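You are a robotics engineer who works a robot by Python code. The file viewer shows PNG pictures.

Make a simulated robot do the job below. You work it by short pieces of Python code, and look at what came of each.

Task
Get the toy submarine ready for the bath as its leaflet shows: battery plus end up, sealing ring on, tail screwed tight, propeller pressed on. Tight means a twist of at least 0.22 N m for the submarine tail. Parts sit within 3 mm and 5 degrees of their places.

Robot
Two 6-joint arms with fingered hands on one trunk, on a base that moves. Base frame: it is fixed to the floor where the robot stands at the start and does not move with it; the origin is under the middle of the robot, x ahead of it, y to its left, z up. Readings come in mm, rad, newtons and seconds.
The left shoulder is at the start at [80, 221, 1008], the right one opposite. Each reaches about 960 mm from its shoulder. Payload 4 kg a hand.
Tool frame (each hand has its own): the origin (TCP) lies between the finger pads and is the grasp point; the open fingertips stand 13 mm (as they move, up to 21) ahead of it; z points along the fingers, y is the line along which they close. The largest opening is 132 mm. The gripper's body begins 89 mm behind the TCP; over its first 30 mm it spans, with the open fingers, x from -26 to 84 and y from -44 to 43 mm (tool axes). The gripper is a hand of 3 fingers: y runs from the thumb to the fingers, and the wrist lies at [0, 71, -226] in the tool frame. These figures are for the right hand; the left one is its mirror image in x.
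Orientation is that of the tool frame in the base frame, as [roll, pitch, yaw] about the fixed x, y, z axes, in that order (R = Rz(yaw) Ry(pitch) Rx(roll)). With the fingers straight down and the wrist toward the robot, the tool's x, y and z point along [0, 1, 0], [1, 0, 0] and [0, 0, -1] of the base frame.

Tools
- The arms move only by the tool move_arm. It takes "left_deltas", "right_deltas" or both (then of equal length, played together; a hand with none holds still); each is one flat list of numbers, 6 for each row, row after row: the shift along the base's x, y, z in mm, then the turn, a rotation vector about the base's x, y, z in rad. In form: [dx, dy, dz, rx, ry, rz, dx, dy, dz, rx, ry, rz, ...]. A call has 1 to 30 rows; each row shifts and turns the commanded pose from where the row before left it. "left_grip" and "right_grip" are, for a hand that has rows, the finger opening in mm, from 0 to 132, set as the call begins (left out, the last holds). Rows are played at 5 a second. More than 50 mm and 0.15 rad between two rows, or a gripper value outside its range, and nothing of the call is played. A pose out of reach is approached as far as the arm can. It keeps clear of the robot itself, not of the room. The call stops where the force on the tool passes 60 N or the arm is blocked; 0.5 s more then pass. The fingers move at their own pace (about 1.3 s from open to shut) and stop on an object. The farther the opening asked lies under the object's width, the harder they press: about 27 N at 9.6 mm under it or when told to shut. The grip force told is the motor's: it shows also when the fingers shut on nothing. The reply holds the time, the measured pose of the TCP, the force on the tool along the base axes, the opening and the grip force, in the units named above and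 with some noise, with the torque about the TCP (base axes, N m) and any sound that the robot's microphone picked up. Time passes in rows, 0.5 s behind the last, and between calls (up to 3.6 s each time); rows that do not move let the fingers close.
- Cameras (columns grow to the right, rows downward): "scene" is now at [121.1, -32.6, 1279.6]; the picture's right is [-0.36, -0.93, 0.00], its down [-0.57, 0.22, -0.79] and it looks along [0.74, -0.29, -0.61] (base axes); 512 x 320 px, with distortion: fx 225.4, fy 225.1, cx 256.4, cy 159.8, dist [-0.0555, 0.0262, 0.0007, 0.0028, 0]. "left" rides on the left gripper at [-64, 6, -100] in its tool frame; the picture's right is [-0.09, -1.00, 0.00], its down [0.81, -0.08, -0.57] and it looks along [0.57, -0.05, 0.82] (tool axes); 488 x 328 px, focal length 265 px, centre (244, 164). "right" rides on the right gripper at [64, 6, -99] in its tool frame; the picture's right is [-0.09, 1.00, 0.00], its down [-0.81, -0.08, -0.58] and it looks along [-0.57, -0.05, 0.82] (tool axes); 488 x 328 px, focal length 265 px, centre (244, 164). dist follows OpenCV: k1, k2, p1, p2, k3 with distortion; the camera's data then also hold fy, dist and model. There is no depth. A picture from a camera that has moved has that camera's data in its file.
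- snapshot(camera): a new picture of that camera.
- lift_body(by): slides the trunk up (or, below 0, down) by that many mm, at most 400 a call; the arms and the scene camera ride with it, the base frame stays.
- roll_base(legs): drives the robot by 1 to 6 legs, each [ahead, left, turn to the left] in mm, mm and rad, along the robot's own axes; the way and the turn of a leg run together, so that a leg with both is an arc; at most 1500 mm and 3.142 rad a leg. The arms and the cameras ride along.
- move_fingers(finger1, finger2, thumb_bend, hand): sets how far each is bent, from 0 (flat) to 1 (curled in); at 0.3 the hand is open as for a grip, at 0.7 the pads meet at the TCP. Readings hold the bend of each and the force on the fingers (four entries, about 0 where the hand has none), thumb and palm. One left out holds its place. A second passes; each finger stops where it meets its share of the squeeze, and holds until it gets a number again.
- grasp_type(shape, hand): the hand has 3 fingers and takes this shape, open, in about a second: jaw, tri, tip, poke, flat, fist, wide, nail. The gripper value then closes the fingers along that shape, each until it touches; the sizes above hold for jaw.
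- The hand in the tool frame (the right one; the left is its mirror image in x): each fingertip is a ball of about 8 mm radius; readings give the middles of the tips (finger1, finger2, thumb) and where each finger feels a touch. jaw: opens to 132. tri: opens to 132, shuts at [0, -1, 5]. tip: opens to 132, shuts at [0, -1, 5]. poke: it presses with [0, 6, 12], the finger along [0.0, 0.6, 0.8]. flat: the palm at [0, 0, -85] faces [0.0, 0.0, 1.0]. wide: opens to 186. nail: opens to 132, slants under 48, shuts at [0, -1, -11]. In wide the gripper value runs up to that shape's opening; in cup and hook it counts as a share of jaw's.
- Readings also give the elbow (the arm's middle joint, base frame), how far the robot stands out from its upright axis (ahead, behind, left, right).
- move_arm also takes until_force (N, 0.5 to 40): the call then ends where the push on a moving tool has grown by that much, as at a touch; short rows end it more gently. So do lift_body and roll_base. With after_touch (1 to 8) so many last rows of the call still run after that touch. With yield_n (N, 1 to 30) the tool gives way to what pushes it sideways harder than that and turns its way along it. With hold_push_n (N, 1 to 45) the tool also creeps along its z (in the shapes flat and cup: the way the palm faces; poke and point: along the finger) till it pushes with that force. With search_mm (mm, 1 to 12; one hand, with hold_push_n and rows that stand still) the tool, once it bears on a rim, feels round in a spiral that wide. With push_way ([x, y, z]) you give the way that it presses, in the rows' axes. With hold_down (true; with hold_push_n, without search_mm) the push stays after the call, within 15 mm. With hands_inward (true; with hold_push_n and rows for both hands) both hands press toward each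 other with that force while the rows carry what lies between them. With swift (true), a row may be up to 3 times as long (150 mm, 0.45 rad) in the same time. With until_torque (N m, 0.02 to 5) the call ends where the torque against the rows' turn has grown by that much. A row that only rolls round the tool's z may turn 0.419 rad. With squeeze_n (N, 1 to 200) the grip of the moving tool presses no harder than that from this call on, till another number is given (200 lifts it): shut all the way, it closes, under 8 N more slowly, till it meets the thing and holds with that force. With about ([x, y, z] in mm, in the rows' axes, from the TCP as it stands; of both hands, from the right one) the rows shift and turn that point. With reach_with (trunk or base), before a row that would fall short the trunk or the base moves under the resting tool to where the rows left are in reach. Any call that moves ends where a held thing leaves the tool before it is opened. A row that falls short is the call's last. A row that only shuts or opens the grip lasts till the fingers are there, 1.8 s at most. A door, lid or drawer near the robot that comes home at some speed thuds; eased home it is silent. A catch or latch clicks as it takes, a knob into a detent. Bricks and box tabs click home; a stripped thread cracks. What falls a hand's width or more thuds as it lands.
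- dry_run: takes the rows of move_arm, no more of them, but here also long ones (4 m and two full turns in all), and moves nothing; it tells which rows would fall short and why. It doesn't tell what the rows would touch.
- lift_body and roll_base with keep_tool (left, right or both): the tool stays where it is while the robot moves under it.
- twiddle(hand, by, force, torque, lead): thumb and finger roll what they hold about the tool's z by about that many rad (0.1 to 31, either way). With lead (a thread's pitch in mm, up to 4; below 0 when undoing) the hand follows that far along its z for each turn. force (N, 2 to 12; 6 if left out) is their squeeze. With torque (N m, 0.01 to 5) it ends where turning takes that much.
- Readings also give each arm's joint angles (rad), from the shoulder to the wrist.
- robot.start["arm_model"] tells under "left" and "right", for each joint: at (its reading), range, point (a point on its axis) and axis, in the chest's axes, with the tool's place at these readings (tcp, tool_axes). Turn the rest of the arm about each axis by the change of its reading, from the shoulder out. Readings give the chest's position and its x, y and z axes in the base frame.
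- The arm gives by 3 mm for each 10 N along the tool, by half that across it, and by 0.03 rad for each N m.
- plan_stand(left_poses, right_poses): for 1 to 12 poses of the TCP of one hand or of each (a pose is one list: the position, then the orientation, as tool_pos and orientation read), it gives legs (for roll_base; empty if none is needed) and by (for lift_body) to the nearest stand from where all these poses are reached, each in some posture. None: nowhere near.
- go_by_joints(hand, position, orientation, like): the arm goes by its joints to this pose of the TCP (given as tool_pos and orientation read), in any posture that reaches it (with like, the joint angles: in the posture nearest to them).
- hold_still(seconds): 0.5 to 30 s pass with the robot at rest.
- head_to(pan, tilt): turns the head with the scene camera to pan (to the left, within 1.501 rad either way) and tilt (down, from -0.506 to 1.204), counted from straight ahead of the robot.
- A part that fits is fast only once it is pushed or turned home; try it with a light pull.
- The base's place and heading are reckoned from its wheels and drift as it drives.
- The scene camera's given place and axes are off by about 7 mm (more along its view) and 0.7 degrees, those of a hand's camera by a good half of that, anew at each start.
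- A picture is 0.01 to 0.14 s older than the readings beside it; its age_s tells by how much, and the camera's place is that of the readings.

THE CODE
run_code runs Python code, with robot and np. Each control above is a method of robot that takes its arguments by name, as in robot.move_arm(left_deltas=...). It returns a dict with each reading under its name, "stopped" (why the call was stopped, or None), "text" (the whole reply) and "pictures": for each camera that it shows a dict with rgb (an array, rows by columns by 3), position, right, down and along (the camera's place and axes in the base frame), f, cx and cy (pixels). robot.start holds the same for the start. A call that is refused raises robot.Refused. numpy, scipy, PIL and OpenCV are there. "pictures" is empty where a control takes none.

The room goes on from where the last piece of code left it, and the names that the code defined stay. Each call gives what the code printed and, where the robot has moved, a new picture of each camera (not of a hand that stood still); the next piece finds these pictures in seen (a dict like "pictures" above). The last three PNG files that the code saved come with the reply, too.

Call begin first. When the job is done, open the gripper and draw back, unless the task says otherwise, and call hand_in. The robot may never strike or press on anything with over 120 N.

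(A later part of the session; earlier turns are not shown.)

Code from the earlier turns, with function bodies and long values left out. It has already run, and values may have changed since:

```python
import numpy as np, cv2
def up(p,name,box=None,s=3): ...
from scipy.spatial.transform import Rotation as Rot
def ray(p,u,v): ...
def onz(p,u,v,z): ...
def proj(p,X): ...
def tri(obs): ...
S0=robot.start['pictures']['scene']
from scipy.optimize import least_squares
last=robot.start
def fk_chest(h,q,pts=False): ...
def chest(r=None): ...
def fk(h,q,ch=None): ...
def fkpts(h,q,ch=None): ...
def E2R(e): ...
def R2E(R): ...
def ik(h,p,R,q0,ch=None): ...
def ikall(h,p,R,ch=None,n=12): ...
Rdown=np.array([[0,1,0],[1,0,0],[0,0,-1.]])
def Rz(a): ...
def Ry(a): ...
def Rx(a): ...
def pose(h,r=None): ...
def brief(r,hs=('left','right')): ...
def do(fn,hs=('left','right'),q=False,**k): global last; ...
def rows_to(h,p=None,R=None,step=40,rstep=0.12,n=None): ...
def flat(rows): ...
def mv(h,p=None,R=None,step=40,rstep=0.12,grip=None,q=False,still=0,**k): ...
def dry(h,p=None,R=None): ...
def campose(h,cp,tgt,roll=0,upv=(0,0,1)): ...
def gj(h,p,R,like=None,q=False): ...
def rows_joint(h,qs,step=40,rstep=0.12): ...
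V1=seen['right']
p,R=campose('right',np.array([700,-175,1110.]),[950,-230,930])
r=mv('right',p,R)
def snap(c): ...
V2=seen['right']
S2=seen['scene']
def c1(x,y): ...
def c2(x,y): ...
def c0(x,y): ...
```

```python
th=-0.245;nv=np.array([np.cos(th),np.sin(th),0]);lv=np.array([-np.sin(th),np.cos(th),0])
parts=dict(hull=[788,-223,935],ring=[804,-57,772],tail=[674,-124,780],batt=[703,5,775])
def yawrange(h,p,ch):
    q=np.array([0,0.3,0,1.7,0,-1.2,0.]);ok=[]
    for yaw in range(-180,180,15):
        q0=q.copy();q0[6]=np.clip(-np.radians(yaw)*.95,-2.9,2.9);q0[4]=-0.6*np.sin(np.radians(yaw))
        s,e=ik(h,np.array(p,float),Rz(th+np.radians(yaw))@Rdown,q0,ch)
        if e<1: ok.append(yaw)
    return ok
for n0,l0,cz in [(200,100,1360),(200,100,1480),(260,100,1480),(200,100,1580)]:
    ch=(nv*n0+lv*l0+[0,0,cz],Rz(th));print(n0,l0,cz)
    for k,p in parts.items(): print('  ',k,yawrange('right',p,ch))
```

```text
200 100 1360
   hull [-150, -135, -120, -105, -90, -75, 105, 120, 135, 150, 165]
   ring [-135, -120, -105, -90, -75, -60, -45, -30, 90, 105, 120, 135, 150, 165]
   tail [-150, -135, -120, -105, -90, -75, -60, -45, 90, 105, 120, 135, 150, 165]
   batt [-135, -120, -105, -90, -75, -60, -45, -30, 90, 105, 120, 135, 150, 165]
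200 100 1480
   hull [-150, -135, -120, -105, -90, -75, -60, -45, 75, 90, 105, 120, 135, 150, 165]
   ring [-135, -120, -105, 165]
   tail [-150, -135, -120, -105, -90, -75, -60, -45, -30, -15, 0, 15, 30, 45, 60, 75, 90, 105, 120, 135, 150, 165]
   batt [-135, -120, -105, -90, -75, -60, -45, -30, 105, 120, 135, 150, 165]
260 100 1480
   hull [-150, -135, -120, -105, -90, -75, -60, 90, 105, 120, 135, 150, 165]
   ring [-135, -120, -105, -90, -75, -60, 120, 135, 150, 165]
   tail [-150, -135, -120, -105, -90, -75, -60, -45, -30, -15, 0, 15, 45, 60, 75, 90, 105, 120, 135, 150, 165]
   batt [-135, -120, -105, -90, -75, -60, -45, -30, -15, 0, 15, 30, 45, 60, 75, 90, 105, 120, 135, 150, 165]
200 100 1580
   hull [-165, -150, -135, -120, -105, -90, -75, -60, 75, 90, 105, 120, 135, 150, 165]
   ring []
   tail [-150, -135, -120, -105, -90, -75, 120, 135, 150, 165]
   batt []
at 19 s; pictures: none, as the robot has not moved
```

```python
r=mv('right',[620,-200,1130],campose('right',np.array([560,-150,1200.]),[830,-200,860])[1])
ql=np.array([0.25,-0.1,0,2.35,-0.5,-1.07,-1.29]);print(fk('left',ql)[0])
rows=rows_joint('left',[ql]);print(len(rows))
r=do('move_arm',('left',),left_deltas=flat(rows))
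```

```text
t 20.3 stopped: None
  right p [619.3, -197.4, 1129.7] o [2.839, -1.278, 0.134] F [0.3, 0.4, -1.1] T [0.02, 0.01, -0.03] w 132.1 g 0.1 q [0.024, 0.023, 0.0, 2.34, 0.597, -1.18, 1.265]
[ 575.185  356.569 1090.478]
14
t 24.2 stopped: None
  left p [575.9, 357.4, 1087.5] o [2.813, -1.248, 0.321] F [-0.6, 0.6, -0.6] T [0.04, 0.0, 0.0] w 132.0 g 0.1 q [0.248, -0.11, 0.0, 2.354, -0.508, -1.063, -1.279]
at 24 s; pictures: scene, right, left
```

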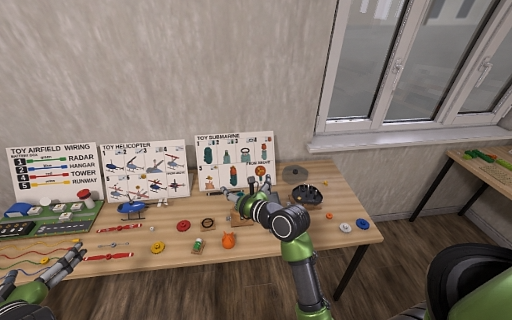

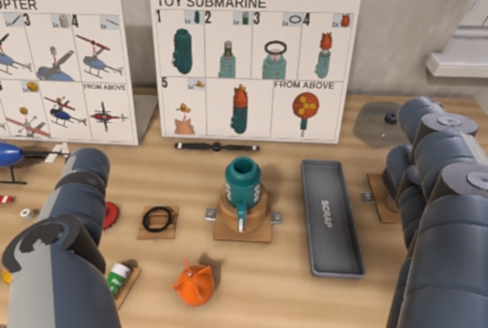

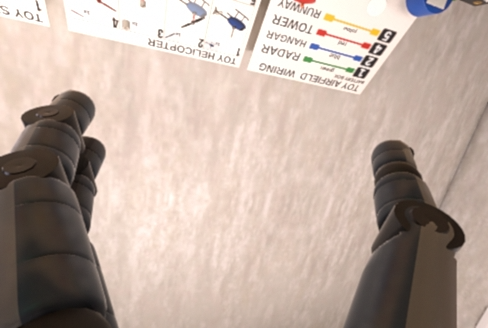

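```python
ql=np.array([0.25,-0.1,0,2.35,0.5,-1.07,1.29]);qa=np.array(last['left_joint angles'])
for t in np.linspace(0,1,5): print(fk('left',qa+(ql-qa)*t)[0])
rows=rows_joint('left',[ql]);print(len(rows))
r=do('move_arm',('left',),left_deltas=flat(rows))
r=do('lift_body',by=70)
print(r['robot x, y, heading'],r['stands out'])
```

```text
[ 573.127  356.068 1089.728]
[ 589.876  336.396 1142.276]
[ 588.327  350.677 1165.813]
[ 584.055  363.935 1142.394]
[ 580.072  338.239 1090.327]
27
t 30.0 stopped: None
  left p [582.7, 338.7, 1089.4] o [2.791, 1.254, -2.981] F [0.1, -0.6, 0.4] T [0.0, 0.01, 0.0] w 132.0 g 0.0 q [0.246, -0.103, 0.0, 2.351, 0.496, -1.059, 1.285]
t 31.5 stopped: None
  left p [583.1, 338.2, 1159.6] o [2.789, 1.254, -2.98] F [0.3, -0.8, -0.2] T [0.0, 0.0, 0.0] w 132.0 g 0.1 q [0.243, -0.106, 0.0, 2.346, 0.494, -1.051, 1.281]
  right p [620.1, -197.0, 1200.0] o [2.848, -1.276, 0.126] F [-0.3, 0.2, -0.5] T [-0.01, -0.03, 0.01] w 132.1 g 0.1 q [0.024, 0.021, 0.0, 2.337, 0.599, -1.176, 1.262]
[-0.3, -3.7, -0.002] [648.0, 290.0, 417.0, 294.0]
at 32 s; pictures: scene, right, left
```

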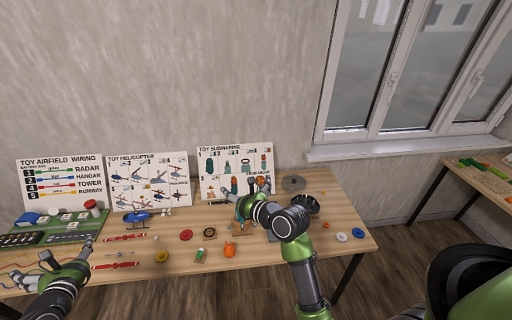

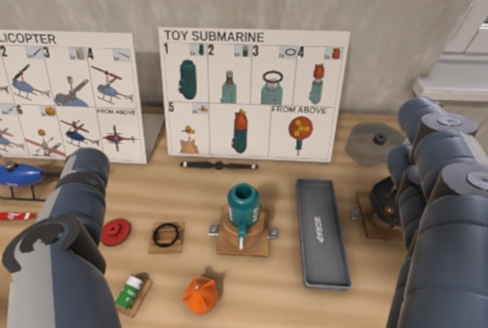

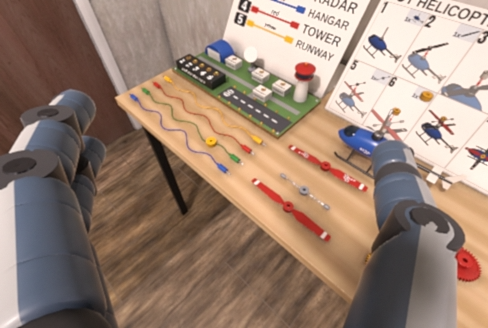

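```python
r=do('roll_base',legs=[[0,0,-0.243],[230,90,0]])
print(r['robot x, y, heading'],r['stands out'],r['chest position'])
r=do('head_to',pan=0.0,tilt=0.95,q=True)
```

```text
t 35.1 stopped: None
  left p [886.4, 217.8, 1160.0] o [2.792, 1.254, 3.06] F [0.2, -0.1, -0.4] T [0.01, 0.01, -0.02] w 132.0 g 0.2 q [0.246, -0.106, 0.0, 2.349, 0.496, -1.056, 1.281]
  right p [792.5, -310.6, 1202.1] o [2.841, -1.277, -0.114] F [-0.9, 0.6, -0.5] T [0.02, -0.03, -0.01] w 132.1 g 0.0 q [0.024, 0.021, 0.0, 2.339, 0.599, -1.178, 1.262]
[242.3, 29.3, -0.245] [647.0, 290.0, 418.0, 294.0] [241.8, 31.8, 1427.6]
at 36 s; pictures: scene, right, left
```

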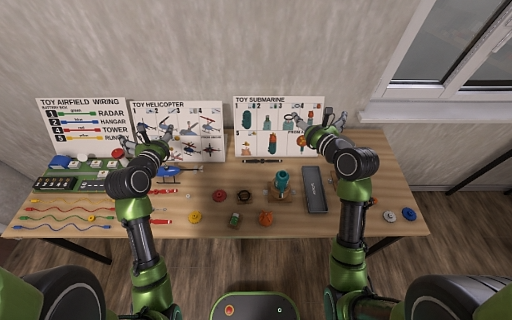

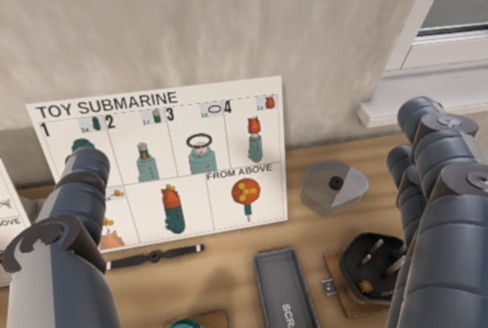

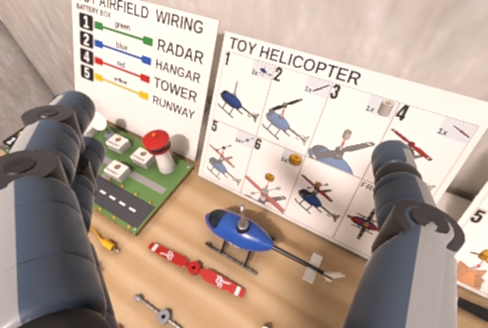

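```python
def handpts(h,p,R,w=132):
    sx=1 if h=='right' else -1
    L=np.array([[12,w/2+16,13],[-12,w/2+16,13],[0,-w/2-17,13],[28,82,-50],[-28,82,-50],[0,-84,-50],[84*sx,6,-95],[84*sx,6,-130],[-40*sx,0,-120],[0,71,-226]])
    return L@R.T+p
C=np.array([755,-110,800.])
views=[]
def cp_from(az,el,d,tgt): return np.array(tgt)+d*np.array([np.cos(el)*np.cos(az+th),np.cos(el)*np.sin(az+th),np.sin(el)])
cands=[(180,50,380,0,C),(180,70,340,25,C),(150,60,340,-25,C),(215,60,340,0,C),(180,88,340,-30,C),(180,88,340,30,C),(180,110,340,0,C),(180,120,330,35,C),(240,80,330,-20,C)]
q=np.array(last['right_joint angles'])
for az,el,d,roll,tg in cands:
    cp=cp_from(np.radians(az),np.radians(el),d,tg)
    p,R=campose('right',cp,tg,np.radians(roll),upv=nv*np.sin(np.radians(el))+np.array([0,0,1])*np.cos(np.radians(el)))
    q2,e=ik('right',p,R,q);print(az,el,roll,p,q2,round(e,1),handpts('right',p,R)[:,2].min().round())
    if e<1: views.append((p,R,q2));q=q2
```

```text
180 50 0 [ 594.658  -70.359 1002.538] [-1.086 -0.621  0.     2.206 -0.903 -0.448  2.621] 0.0 992.0
180 70 25 [ 683.951  -94.237 1009.047] [-0.818 -0.28   0.     2.198 -0.429 -0.837  2.51 ] 0.0 986.0
150 60 -25 [678.879 -32.836 992.998] [-0.809 -0.247  0.     2.193  0.063 -1.147  1.479] 0.0 949.0
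215 60 0 [ 654.843 -150.729  993.149] [-0.108 -0.525  0.     2.21   1.179 -0.949  0.785] 0.0 963.0
180 88 -30 [ 751.145 -107.537 1021.305] [-0.23   0.089  0.     2.042  0.823 -1.744  1.26 ] 0.0 1005.0
180 88 30 [ 749.835 -110.984 1021.29 ] [-0.606  0.045  0.     2.087 -0.097 -1.257  2.361] 0.0 1007.0
180 110 0 [ 831.669 -129.617 1006.722] [-0.279  0.4    0.     1.665  0.619 -1.655  1.848] 0.0 992.0
180 120 35 [ 859.22  -138.589  981.635] [-0.392  0.593  0.     1.316  0.178 -1.536  2.369] 0.0 945.0
240 80 -20 [ 733.152 -136.387 1008.559] [-0.121 -0.066  0.     2.1    0.929 -1.553  1.204] 0.0 987.0
at 36 s; pictures: none, as the robot has not moved
```

```python
def mvj(h,qs,q=False,minz=None,**k):
    if minz is not None:
        a=np.array(last[h+'_joint angles'])
        for b in qs:
            for t in np.linspace(0,1,11):
                z=handpts(h,*fk(h,a+(np.array(b)-a)*t))[:,2].min()
                assert z>minz,('low',z)
            a=np.array(b)
    rows=rows_joint(h,qs)
    for i in range(0,len(rows),30):
        r=do('move_arm',(h,),q,**{h+'_deltas':flat(rows[i:i+30])},**k)
        if r['stopped']: break
    return r
def look(c):
    robot.hold_still(seconds=0.5)
    return snap(c)
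CV=[]
for i in [3,2,1,5,7,6,4,8]:
    r=mvj('right',[views[i][2]],q=True,minz=930)
    if r['stopped']: break
    CV.append(look('right'));print(i,r['right_tool_pos'],views[i][0])
def sheet(ps,name,cols=3,s=1):
    ims=[p['rgb'] if isinstance(p,dict) else p for p in ps]
    while len(ims)%cols: ims.append(ims[0]*0)
    a=np.vstack([np.hstack(ims[i:i+cols]) for i in range(0,len(ims),cols)]);up(a,name,None,s)
sheet(CV,'a.png')
```

```text
3 [659.2, -151.5, 993.0] [ 654.843 -150.729  993.149]
2 [678.2, -30.6, 990.7] [678.879 -32.836 992.998]
1 [685.3, -94.2, 1008.3] [ 683.951  -94.237 1009.047]
5 [752.6, -109.3, 1021.2] [ 749.835 -110.984 1021.29 ]
7 [858.9, -138.9, 979.4] [ 859.22  -138.589  981.635]
6 [834.7, -129.3, 1005.7] [ 831.669 -129.617 1006.722]
4 [752.7, -107.9, 1018.5] [ 751.145 -107.537 1021.305]
8 [736.5, -136.2, 1007.2] [ 733.152 -136.387 1008.559]
at 55 s; pictures: scene, right, a.png
```

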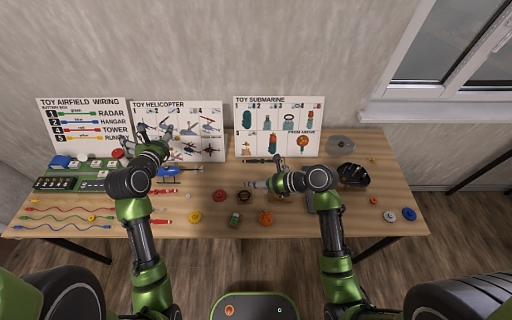

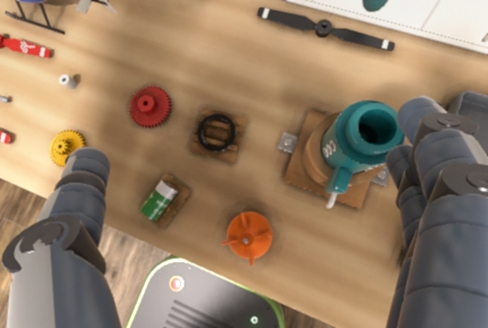

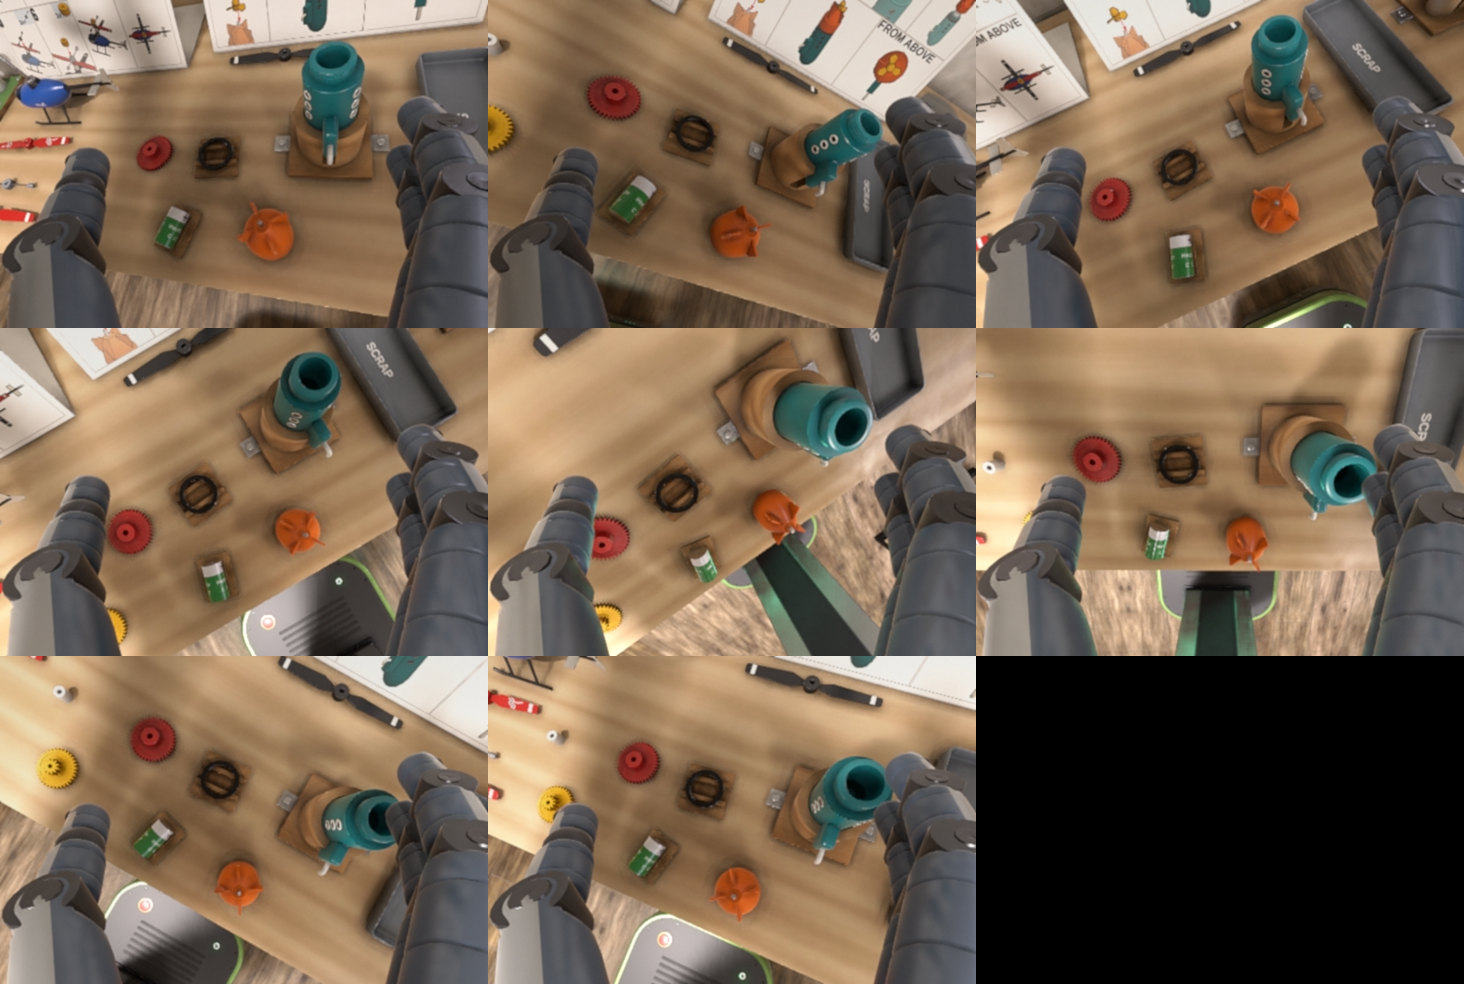

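```python
def Rc(p):
    R=np.stack([p['right'],p['down'],p['along']],1);U,_,V=np.linalg.svd(R);return U@V
def corr(p,d):
    R=Rc(p);R2=R@Rot.from_rotvec(d[3:6]).as_matrix()
    o=dict(p);o['position']=p['position']+R@d[:3];o['right'],o['down'],o['along']=R2.T
    if len(d)>6: o['f']=p['f']*(1+d[6])
    return o
sift=cv2.SIFT_create(contrastThreshold=0.02)
def fmask(h):
    m=np.ones((328,488),np.uint8)*255
    a=np.array([[0,215],[45,185],[65,143],[112,143],[112,270],[125,328],[0,328]]);b=np.array([[488,110],[420,90],[390,100],[380,150],[398,230],[380,328],[488,328]])
    for P in(a,b):
        P=P.copy()
        if h=='left': P[:,0]=488-P[:,0]
        cv2.fillPoly(m,[P],0)
    return m
def feats(p,h):
    g=cv2.cvtColor(p['rgb'],cv2.COLOR_RGB2GRAY);g=cv2.resize(g,None,fx=2,fy=2,interpolation=cv2.INTER_CUBIC)
    k,d=sift.detectAndCompute(g,cv2.resize(fmask(h),None,fx=2,fy=2))
    return (np.array([x.pt for x in k])-0.25+.5)/2-.5,d
def pairs(views,hs,tol=5):
    F=[feats(p,h) for p,h in zip(views,hs)];M=[]
    for i in range(len(views)):
        for j in range(i):
            ms=cv2.BFMatcher().knnMatch(F[i][1],F[j][1],k=2)
            for a,b in ms:
                if a.distance<0.75*b.distance:
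                    u,v=F[i][0][a.queryIdx],F[j][0][a.trainIdx]
                    X,e=tri([(views[i],*u),(views[j],*v)])
                    if np.abs(e).max()<tol and 735<X[2]<1000 and np.linalg.norm(X-views[i]['position'])<700: M.append((i,j,u,v))
    return M
M=pairs(CV,['right']*8);print(len(M))
def pairres(views,M):
    I=np.array([m[0] for m in M]);J=np.array([m[1] for m in M]);U=np.array([m[2] for m in M]);V=np.array([m[3] for m in M])
    Rs=np.array([np.stack([p['right'],p['down'],p['along']],1) for p in views]);O=np.array([p['position'] for p in views]);f=np.array([p['f'] for p in views])
    def rays(I,U):
        d=np.c_[(U[:,0]-243.5)/f[I],(U[:,1]-163.5)/f[I],np.ones(len(U))];d=np.einsum('nij,nj->ni',Rs[I],d);return d/np.linalg.norm(d,axis=1)[:,None]
    a,b=rays(I,U),rays(J,V);n=np.cross(a,b);nn=np.linalg.norm(n,axis=1);w=O[J]-O[I]
    s=np.einsum('ni,ni->n',np.cross(w,b),n)/nn**2;t=np.einsum('ni,ni->n',np.cross(w,a),n)/nn**2
    return np.einsum('ni,ni->n',w,n)/nn/np.hypot(s,t)*265,(O[I]+a*s[:,None]+O[J]+b*t[:,None])/2
f=lambda d: pairres([corr(p,d) for p in CV],M)[0]
print(np.median(np.abs(f(np.zeros(6)))))
s=least_squares(f,np.zeros(6),loss='cauchy',f_scale=0.3,x_scale=[1,1,1,.003,.003,.003]);print(s.x,np.median(np.abs(s.fun)))
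J=s.jac;print(np.sqrt(np.diag(np.linalg.inv(J.T@J)))*0.3)
s7=least_squares(f,np.zeros(7),loss='cauchy',f_scale=0.3,x_scale=[1,1,1,.003,.003,.003,.003]);print(s7.x,np.median(np.abs(s7.fun)))
```

```text
811
0.6338779756188427
[-3.025 -3.371 -0.737  0.001  0.003  0.004] 0.5090323362044061
[0.65  0.517 7.494 0.001 0.002 0.002]
[-0.826 -4.278 -4.648 -0.002 -0.003  0.004  0.006] 0.539530256178806
at 55 s; pictures: none, as the robot has not moved
```

```python
rs=[robot.snapshot(camera='right') for i in range(8)]
print(rs[0].keys())
P=np.array([r['pictures']['right']['position'] for r in rs]);print(P)
print(np.array([r['pictures']['right']['along'] for r in rs])*1000)
print([r.get('right_tool_pos') for r in rs],[r.get('right_orientation') for r in rs],[r.get('time') for r in rs])
print([np.abs(r['pictures']['right']['rgb'].astype(float)-rs[0]['pictures']['right']['rgb']).mean() for r in rs])
rs=[robot.hold_still(seconds=0.5) for i in range(6)]
for r in rs: print(r['right_tool_pos'],r['right_orientation'],r['right_joint angles'],r['chest position'],r['right_ft_torque'],r['time'])
```

```text
dict_keys(['stopped', 'text', 'taken', 'pictures'])
[[ 717.5 -150.1 1123.2]
 [ 717.5 -150.1 1123.2]
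 [ 717.5 -150.1 1123.2]
 [ 717.5 -150.1 1123.2]
 [ 717.5 -150.1 1123.2]
 [ 717.5 -150.1 1123.2]
 [ 717.5 -150.1 1123.2]
 [ 717.5 -150.1 1123.2]]
[[ 120.   122.7 -985.2]
 [ 120.   122.7 -985.2]
 [ 120.   122.7 -985.2]
 [ 120.   122.7 -985.2]
 [ 120.   122.7 -985.2]
 [ 120.   122.7 -985.2]
 [ 120.   122.7 -985.2]
 [ 120.   122.7 -985.2]]
[None, None, None, None, None, None, None, None] [None, None, None, None, None, None, None, None] [None, None, None, None, None, None, None, None]
[np.float64(0.0), np.float64(4.387436691989871), np.float64(4.519496368119419), np.float64(2.8693689190990272), np.float64(10.497311492069839), np.float64(3.5905741869918697), np.float64(0.8431023423963748), np.float64(4.755493635878982)]
[735.6, -136.5, 1008.2] [-3.081, -0.749, 0.157] [-0.124, -0.065, 0.0, 2.098, 0.923, -1.55, 1.203] [242.6, 31.5, 1427.4] [0.01, 0.0, -0.03] 55.2
[735.6, -136.5, 1008.2] [-3.081, -0.749, 0.157] [-0.124, -0.065, 0.0, 2.098, 0.923, -1.55, 1.203] [242.7, 31.5, 1427.4] [0.0, -0.02, 0.01] 55.7
[735.6, -136.5, 1008.1] [-3.081, -0.749, 0.157] [-0.124, -0.065, 0.0, 2.098, 0.923, -1.55, 1.203] [242.7, 31.5, 1427.4] [0.01, 0.0, 0.0] 56.2
[735.6, -136.5, 1008.1] [-3.081, -0.749, 0.157] [-0.124, -0.065, 0.0, 2.098, 0.923, -1.55, 1.203] [242.7, 31.5, 1427.4] [-0.03, 0.0, 0.0] 56.8
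[735.6, -136.5, 1008.1] [-3.081, -0.749, 0.157] [-0.124, -0.065, 0.0, 2.098, 0.923, -1.55, 1.203] [242.7, 31.5, 1427.4] [-0.01, 0.0, -0.03] 57.3
[735.6, -136.5, 1008.2] [-3.081, -0.749, 0.157] [-0.124, -0.065, 0.0, 2.098, 0.923, -1.55, 1.203] [242.7, 31.5, 1427.4] [-0.01, -0.01, -0.02] 57.8
at 58 s; pictures: scene
```

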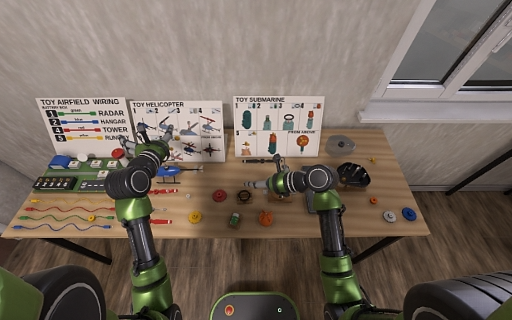

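```python
ps=[snap('right') for i in range(5)]
g=[cv2.cvtColor(p['rgb'],cv2.COLOR_RGB2GRAY).astype(np.float32) for p in ps]
for x in g: print(cv2.phaseCorrelate(g[0][20:300,120:380],x[20:300,120:380]),x.mean())
res,X=pairres([corr(p,s.x) for p in CV],M)
for i in range(8):
    print([ (sum(1 for m in M if m[0]==i and m[1]==j), round(float(np.median([r for r,m in zip(res,M) if m[0]==i and m[1]==j] or [0])),2)) for j in range(i)])
def f2(x):
    vs=[corr(corr(p,x[:6]),x[6+6*i:12+6*i]) for i,p in enumerate(CV)]
    return np.r_[pairres(vs,M)[0],(x[6:].reshape(-1,6)/[.7,.7,.7,.002,.002,.002]).ravel()*0.3]
s2=least_squares(f2,np.r_[s.x,np.zeros(48)],loss='soft_l1',f_scale=0.3,x_scale=[1,1,1,.003,.003,.003]*9)
print(s2.x.reshape(-1,6)*[1,1,1,1e3,1e3,1e3],np.median(np.abs(s2.fun[:len(M)])))
```

```text
((0.0, 0.0), 1.0) 129.51466
((0.00976348339278843, -0.008032714048567868), 0.9911727081110449) 133.54913
((0.0007384198137287967, -0.005989666656120107), 0.9861893869721841) 131.06647
((0.004116943457745492, 0.014050397786348867), 0.986112734810315) 119.06148
((0.008151732295175407, 0.009372686225276539), 0.9870171796147225) 119.238106
[]
[(40, -0.17)]
[(86, -0.6), (66, 0.3)]
[(19, 0.24), (34, 0.22), (85, 0.45)]
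[(1, 0.2), (4, 1.95), (4, 0.2), (21, -0.06)]
[(2, -1.1), (6, 0.7), (8, -0.27), (27, -0.83), (48, 0.67)]
[(12, 0.24), (21, 0.82), (30, 0.68), (32, -0.49), (13, -0.32), (20, -0.58)]
[(32, 0.07), (17, 0.63), (25, 0.62), (53, 0.25), (10, -1.37), (16, -0.83), (79, 0.09)]
[[-2.172 -3.079 -0.61   0.541  4.8   -1.734]
 [ 0.462  0.669  0.635  2.944  0.509  0.073]
 [-0.427 -1.184 -0.283 -1.438 -1.615 -3.71 ]
 [-0.17  -0.305  0.134  0.059 -0.995 -0.918]
 [ 0.296 -2.36  -1.733  0.689 -2.701  0.51 ]
 [-0.313  1.799  0.189 -0.236  9.043  0.375]
 [ 0.028 -0.03   0.227 -0.559 -0.789 -0.578]
 [-0.613  0.344  0.346 -0.218  4.572  0.971]
 [ 1.179  0.15  -0.459 -0.225  0.1    1.633]] 0.2347585364723586
at 58 s; pictures: none, as the robot has not moved
```

```python
def undM(M,k1,cx=0,cy=0):
    def u(a):
        x=(a-[243.5+cx,163.5+cy])/265;return x*(1-k1*(x@x))*265+[243.5,163.5]
    return [(i,j,u(a),u(b)) for i,j,a,b in M]
f3=lambda x: pairres([corr(p,x[:7]) for p in CV],undM(M,x[7],x[8],x[9]))[0]
s3=least_squares(f3,np.zeros(10),loss='cauchy',f_scale=0.3,x_scale=[1,1,1,.003,.003,.003,.003,.01,1,1]);print(s3.x,np.median(np.abs(s3.fun)))
f4=lambda x: pairres([corr(p,x[:6]) for p in CV],undM(M,x[6]))[0]
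s4=least_squares(f4,np.zeros(7),loss='cauchy',f_scale=0.3,x_scale=[1,1,1,.003,.003,.003,.01]);print(s4.x,np.median(np.abs(s4.fun)))
print([ {k:v for k,v in p.items() if k in('age_s','f','dist')} for p in CV])
sheet([cv2.resize(p['rgb'],None,fx=1.5,fy=1.5,interpolation=cv2.INTER_CUBIC) for p in CV[:4]],'a.png',2)
sheet([cv2.resize(p['rgb'],None,fx=1.5,fy=1.5,interpolation=cv2.INTER_CUBIC) for p in CV[4:]],'b.png',2)
```

```text
[  -34868.531    91727.861 -1733363.066        0.053        0.019        0.056    11439.078        0.477       -1.975        2.582] 0.00012743562368426327
[-0.873 -2.965 -0.749  0.001 -0.002  0.003  0.015] 0.5009752113645274
[{'f': 264.8, 'age_s': 0.029}, {'f': 264.8, 'age_s': 0.054}, {'f': 264.8, 'age_s': 0.031}, {'f': 264.8, 'age_s': 0.037}, {'f': 264.8, 'age_s': 0.044}, {'f': 264.8, 'age_s': 0.051}, {'f': 264.8, 'age_s': 0.053}, {'f': 264.8, 'age_s': 0.048}]
at 58 s; pictures: a.png, b.png
```

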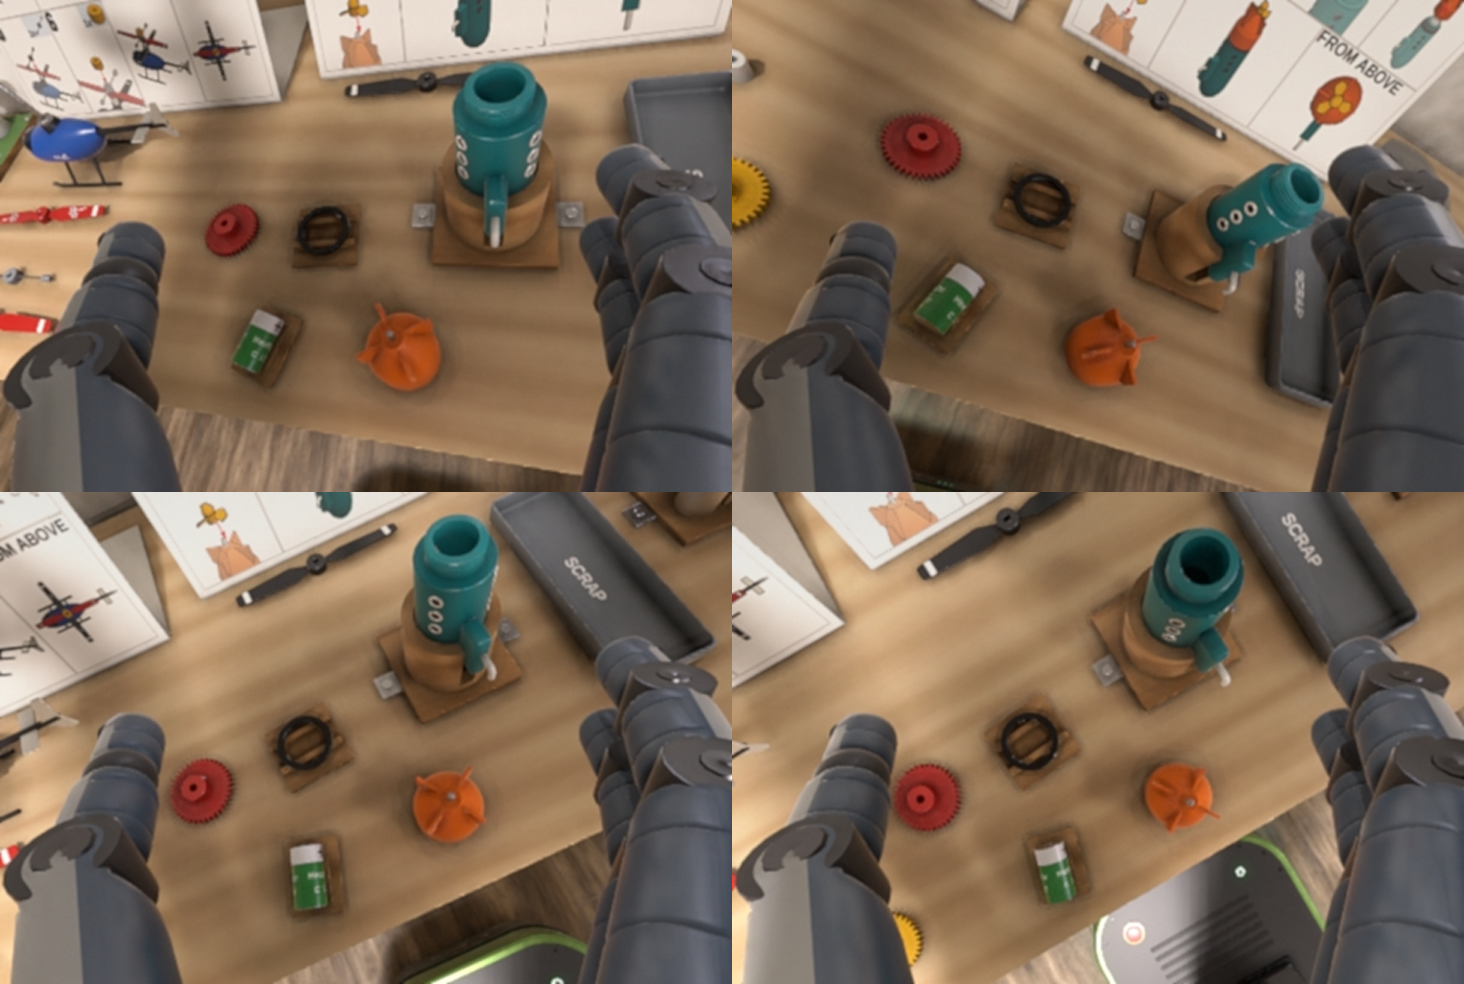

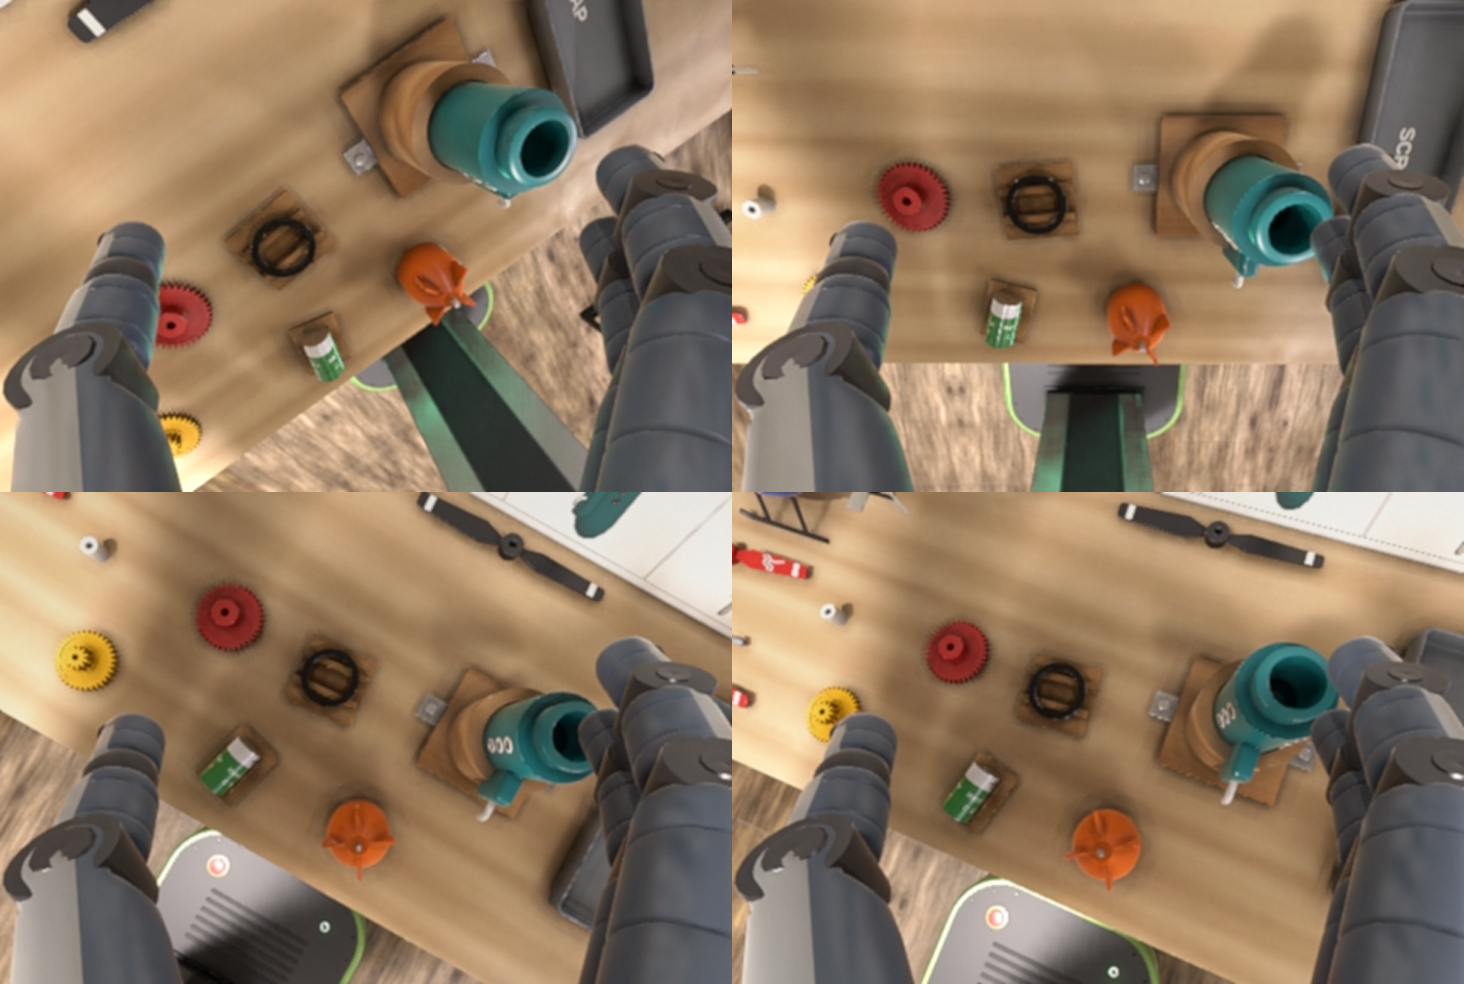

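```python
raw={'red':{0:(224,225),1:(922,137),2:(193,788),3:(921,799),4:(171,325),5:(906,201),6:(225,612),7:(950,647)},
'pin':{0:(391,336),1:(1132,344),2:(453,797),3:(1189,802),4:(456,302),5:(1145,345),6:(359,848),7:(1101,853)},
'screw':{0:(423,214),1:(1134,225),2:(388,685),3:(1106,671),4:(359,157),5:(1144,178),6:(431,709),7:(1163,705)},
'hub':{0:(427,80),1:(1160,98),2:(317,564),3:(1007,518),6:(511,544),7:(1216,531)},
'white':{5:(751,209),6:(89,546),7:(829,611)},
'yel':{6:(75,657),7:(822,711)}}
OB={}
for n,d in raw.items():
    OB[n]={}
    for i,(x,y) in d.items():
        u=(x%732+.5)/1.5-.5;v=(y%492+.5)/1.5-.5
        if n in('red','white','yel'):
            g=cv2.GaussianBlur(CV[i]['rgb'][...,0].astype(np.float32),(0,0),.7)
            pt=cv2.resize(cv2.getRectSubPix(g,(7,7),(u,v)),None,fx=10,fy=10,interpolation=cv2.INTER_CUBIC)[15:55,15:55]
            yy,xx=np.unravel_index(pt.argmin(),pt.shape);u+=(xx-19.5)/10;v+=(yy-19.5)/10
        OB[n][i]=(u,v)
def ba(x,pr=False):
    vs=[corr(p,x) for p in CV];out=[]
    for n,d in OB.items():
        X,_=tri([(vs[i],*uv) for i,uv in d.items()])
        e=np.array([proj(vs[i],X)-uv for i,uv in d.items()]);out+=list(e.ravel())
        if pr: print(n,X,np.round(e,1).tolist())
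    return np.r_[out,x[:3]/3*.4,x[3:6]/.006*.4]
ba(np.zeros(6),True)
sb=least_squares(ba,np.zeros(6),loss='soft_l1',f_scale=.5,x_scale=[1,1,1,.003,.003,.003]);print(sb.x*[1,1,1,1e3,1e3,1e3]);ba(sb.x,True);
print(np.sqrt(np.diag(np.linalg.inv(sb.jac.T@sb.jac)))*0.5*[1,1,1,1e3,1e3,1e3])
```

```text
red [830.117  45.683 778.686] [[-0.1, -0.7], [-1.5, -0.8], [0.4, -0.2], [0.5, -1.0], [2.0, -1.6], [-1.0, 0.1], [-0.7, 0.4], [-0.5, 0.1]]
pin [ 669.766 -126.229  827.956] [[0.1, -0.9], [-1.1, 0.2], [-0.6, -0.6], [1.9, -1.7], [0.8, -1.5], [-2.4, 1.2], [-0.8, 0.2], [-0.1, 0.6]]
screw [ 797.963 -160.312  763.188] [[-0.1, -0.4], [-1.2, -0.1], [-0.2, -0.2], [1.1, -1.7], [1.3, -0.2], [-1.0, -0.1], [-0.9, 0.1], [-0.1, 0.5]]
hub [ 968.836 -192.534  766.385] [[-0.2, -0.5], [-0.9, 0.1], [-0.8, -1.0], [0.3, -0.4], [-0.4, 0.7], [0.6, 1.2]]
white [855.726 180.678 777.28 ] [[0.2, -0.1], [-0.1, 0.2], [-0.1, -0.2]]
yel [754.94  165.201 775.216] [[-0.1, 0.0], [0.1, -0.0]]
[ 0.192 -0.948  0.4    2.515 -4.312 -0.761]
red [832.044  46.659 778.729] [[0.5, -0.4], [-0.9, -0.9], [0.2, 0.5], [0.1, -0.3], [1.1, -0.4], [-1.1, 0.2], [0.1, 0.2], [0.3, 0.0]]
pin [ 671.665 -125.755  827.105] [[0.5, -0.7], [-0.9, 0.2], [-1.0, 0.2], [1.4, -1.1], [0.5, -0.8], [-2.1, 1.2], [0.1, -0.1], [0.7, 0.3]]
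screw [ 800.075 -159.474  763.119] [[0.2, -0.1], [-0.6, -0.1], [-0.5, 0.4], [0.7, -1.0], [0.8, 0.6], [-0.9, -0.2], [0.0, -0.2], [0.5, 0.3]]
hub [ 970.498 -191.125  767.313] [[-0.1, -0.2], [-0.2, -0.1], [-1.0, -0.2], [-0.1, 0.5], [0.5, 0.3], [1.0, 0.9]]
white [857.772 184.12  776.125] [[-0.6, 0.1], [0.2, 0.2], [0.3, 0.1]]
yel [756.185 166.324 776.987] [[0.0, -0.0], [-0.0, 0.0]]
[1.56  1.691 3.735 4.183 3.987 4.855]
at 58 s; pictures: none, as the robot has not moved
```

```python
def draw(p,curves,s=3,box=None):
    im=cv2.resize(p['rgb'],None,fx=s,fy=s,interpolation=cv2.INTER_CUBIC)
    for X,col in curves:
        uv=np.atleast_2d(proj(p,X));uv=uv*s-0.5
        if len(uv)==1: cv2.drawMarker(im,tuple(np.round(uv[0]).astype(int).tolist()),col,cv2.MARKER_CROSS,10,1)
        else: cv2.polylines(im,[np.round(uv*16).astype(np.int32)],False,col,1,cv2.LINE_AA,4)
    if box: im=im[int(box[1]*s):int(box[3]*s),int(box[0]*s):int(box[2]*s)]
    return im
def circ(c,r,n=(0,0,1),k=48):
    n=np.array(n,float);n/=np.linalg.norm(n);a=np.cross(n,[1,0.1,0.05]);a/=np.linalg.norm(a);b=np.cross(n,a)
    t=np.linspace(0,2*np.pi,k+1)[:,None];return np.array(c)+r*(np.cos(t)*a+np.sin(t)*b)
def tipsW(h,r=None):
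    r=r or last;p,R=pose(h,r);return np.array(r[h+'_fingertips'])@R.T+p
def tipcurves(h,p,r=None): return [(circ(t,8,t-p['position']),(255,255,0)) for t in tipsW(h,r)]
def look(c,h=None):
    do('hold_still',q=True,seconds=0.8);return snap(c)
FT=[];ims=[]
for shape,w in [('jaw',26),('tri',26),('tip',26),('tip',10),('nail',26),('nail',10)]:
    do('grasp_type',q=True,shape=shape,hand='right')
    r=do('move_arm',q=True,right_deltas=[0]*6,right_grip=w)
    p=look('right');FT.append((p,last));print(shape,w,last['right_width'],last['right_fingertips'],last['right_bend'])
    ims.append(draw(p,tipcurves('right',p),2,(120,80,370,280)))
sheet(ims,'a.png')
```

```text
jaw 26 25.9 [[12.0, 21.5, 6.1], [-12.1, 21.5, 6.5], [0.0, -22.3, 4.0]] [0.62, 0.62, 0.62]
tri 26 26.2 [[12.2, 20.7, 4.9], [-11.4, 20.8, 5.3], [0.2, -21.7, 3.6]] [0.62, 0.62, 0.62]
tip 26 25.1 [[11.9, 22.1, 6.1], [-11.3, 22.5, 5.7], [-0.6, -21.7, 4.2]] [0.62, 0.62, 0.62]
tip 10 10.4 [[11.8, 12.0, 5.4], [-12.3, 11.7, 4.9], [-0.1, -13.8, 4.1]] [0.67, 0.67, 0.67]
nail 26 25.6 [[12.1, 20.2, -11.1], [-11.8, 19.8, -11.1], [0.1, -21.9, -11.9]] [0.68, 0.68, 0.48]
nail 10 9.9 [[12.1, 13.0, -10.9], [-12.2, 13.0, -11.6], [0.4, -13.4, -11.2]] [0.72, 0.72, 0.54]
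at 84 s; pictures: scene, right, a.png
```

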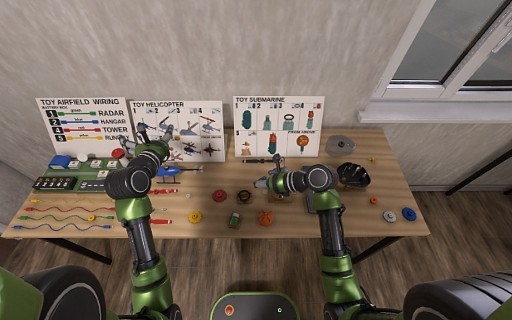

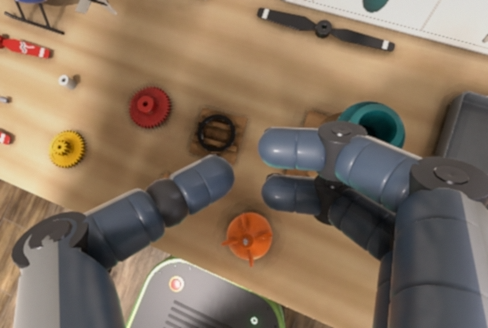

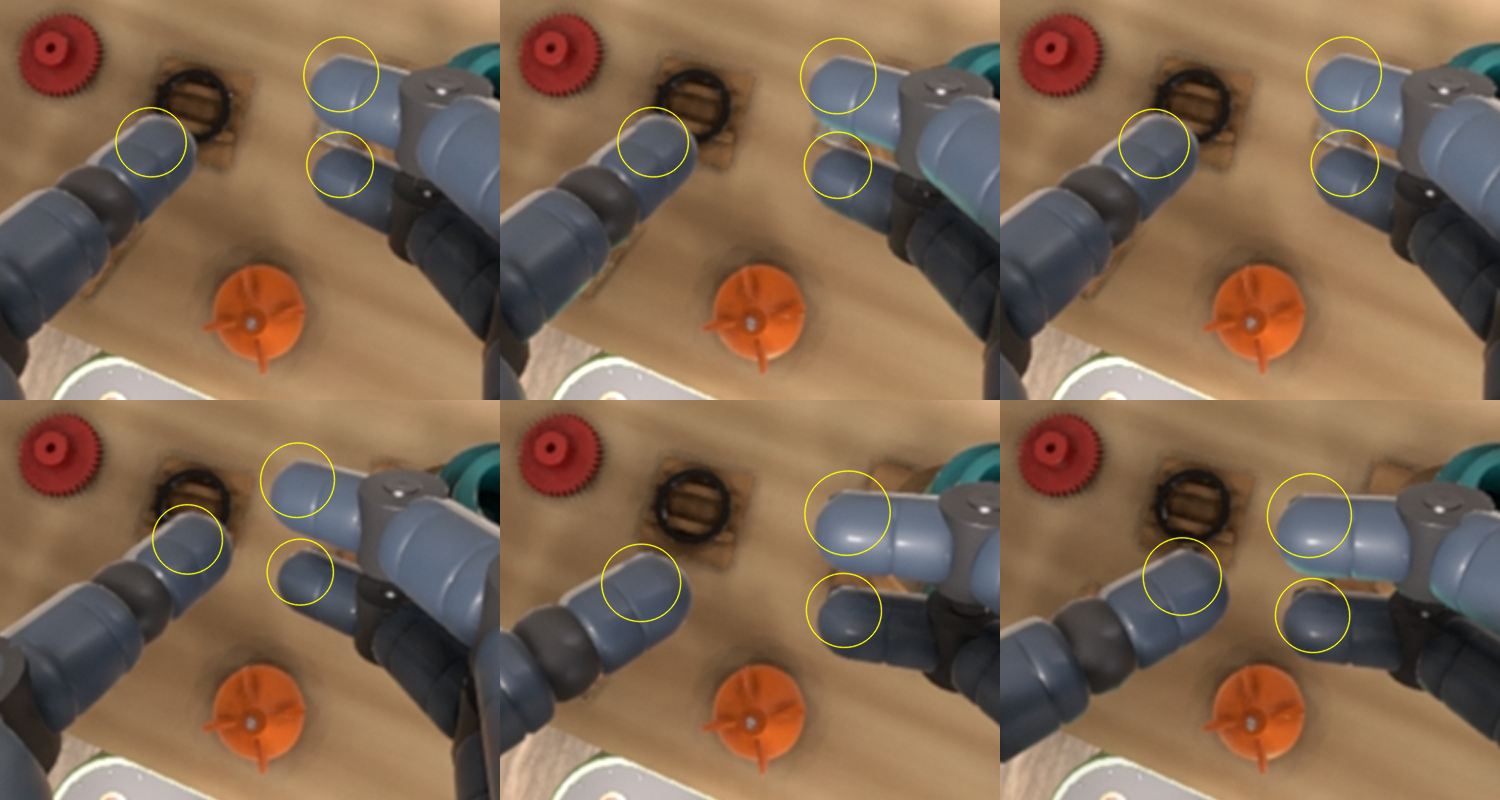

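```python
def fall(x):
    return np.r_[ba(x)[:-6],pairres([corr(p,x) for p in CV],M)[0]*0.3,(x[0]+x[4]*118+1.5)/.3*.5,(x[1]-x[3]*118+2.7)/.3*.5,x[2]/2*.5,x[3:]/.006*.5]
sa=least_squares(fall,np.zeros(6),loss='soft_l1',f_scale=.5,x_scale=[1,1,1,.003,.003,.003]);print(sa.x*[1,1,1,1e3,1e3,1e3]);ba(sa.x,True)
DC={'right':sa.x.copy(),'left':np.zeros(6),'scene':np.zeros(6)}
def look(c,t=0.8):
    do('hold_still',q=True,seconds=t);p=corr(snap(c),DC[c]);p['r']=last;return p
CC=[corr(p,DC['right']) for p in CV]
def px(x,y): return ((x%732+.5)/1.5-.5,(y%492+.5)/1.5-.5)
hb={0:(499,83),1:(1303,185),2:(457,537),3:(1204,556),4:(545,148),5:(1296,229),7:(1300,677)}
H,e=tri([(CC[i],*px(*uv)) for i,uv in hb.items()]);print('hull',H,e)
rb={0:(323,230),1:(1041,199),2:(303,743),3:(1029,740),4:(283,247),5:(1036,205),6:(329,678),7:(1056,690)}
G,e=tri([(CC[i],*px(*uv)) for i,uv in rb.items()]);print('ring',G,e)
bb={0:(258,341),1:(949,298),2:(309,875),3:(1057,873),4:(322,355),5:(1004,320),6:(229,766),7:(971,793)}
B,e=tri([(CC[i],*px(*uv)) for i,uv in bb.items()]);print('batt',B,e)
def crop_at(p,X,curves,half=45,s=4):
    u,v=proj(p,X);im=draw(p,curves,s);im=cv2.copyMakeBorder(im,half*s,half*s,half*s,half*s,cv2.BORDER_CONSTANT)
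    u=int(np.clip(u,0,487)*s);v=int(np.clip(v,0,327)*s);return im[v:v+2*half*s,u:u+2*half*s]
Y=(255,255,0);RD=(255,0,0);CY=(0,255,255)
sheet([crop_at(p,H-[0,0,10],[(circ(H,14),Y),(circ(H,19),RD),(circ(H-[0,0,14],25),CY)]) for p in CC],'a.png',4)
sheet([crop_at(p,G,[(circ(G,20),Y)],30,6) for p in CC],'b.png',4)
sheet([crop_at(p,B,[(B,Y)],30,6) for p in CC],'c.png',4)
```

```text
[ 0.412 -2.128 -0.07  -1.714 -4.42   2.616]
red [832.337  46.572 778.584] [[0.6, -0.5], [-1.1, -0.7], [0.4, 0.3], [0.2, -0.4], [1.3, -0.5], [-1.2, 0.2], [-0.1, 0.1], [0.1, -0.1]]
pin [ 671.334 -125.63   827.474] [[0.4, -0.6], [-0.8, 0.2], [-1.1, 0.1], [1.4, -1.1], [0.6, -0.9], [-2.1, 1.2], [0.1, -0.0], [0.6, 0.4]]
screw [ 799.546 -159.725  762.905] [[0.2, -0.2], [-0.7, -0.1], [-0.4, 0.3], [0.8, -1.1], [0.8, 0.5], [-0.9, -0.2], [-0.1, -0.2], [0.4, 0.3]]
hub [ 969.83  -191.87   766.717] [[0.0, -0.4], [-0.4, -0.1], [-0.9, -0.3], [-0.0, 0.5], [0.2, 0.3], [0.9, 1.0]]
white [858.452 183.769 775.848] [[-0.4, 0.1], [0.0, 0.1], [0.3, 0.0]]
yel [756.724 165.97  777.413] [[-0.1, 0.0], [0.1, -0.1]]
hull [ 785.207 -222.936  914.366] [array([ 0.6, -0.7]), array([ 1.8, -0.8]), array([-1.3, -0.1]), array([0.4, 0.3]), array([-0.5, -1.2]), array([-1.9, -0.6]), array([-0.7,  3.5])]
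ring [801.356 -60.721 771.94 ] [array([-0. , -0.6]), array([-0.2, -0. ]), array([0.7, 0.3]), array([0.3, 0.3]), array([0.4, 0.2]), array([-1.2, -0.3]), array([ 0.3, -0.5]), array([0.3, 0.4])]
batt [699.046   2.975 777.889] [array([ 0. , -0.6]), array([-0.5,  0.6]), array([-0.2,  1.6]), array([-0.6, -1.7]), array([ 1.7, -0.6]), array([-1.3,  0.3]), array([0.8, 0.1]), array([-0.4, -0.3])]
at 84 s; pictures: a.png, b.png, c.png
```

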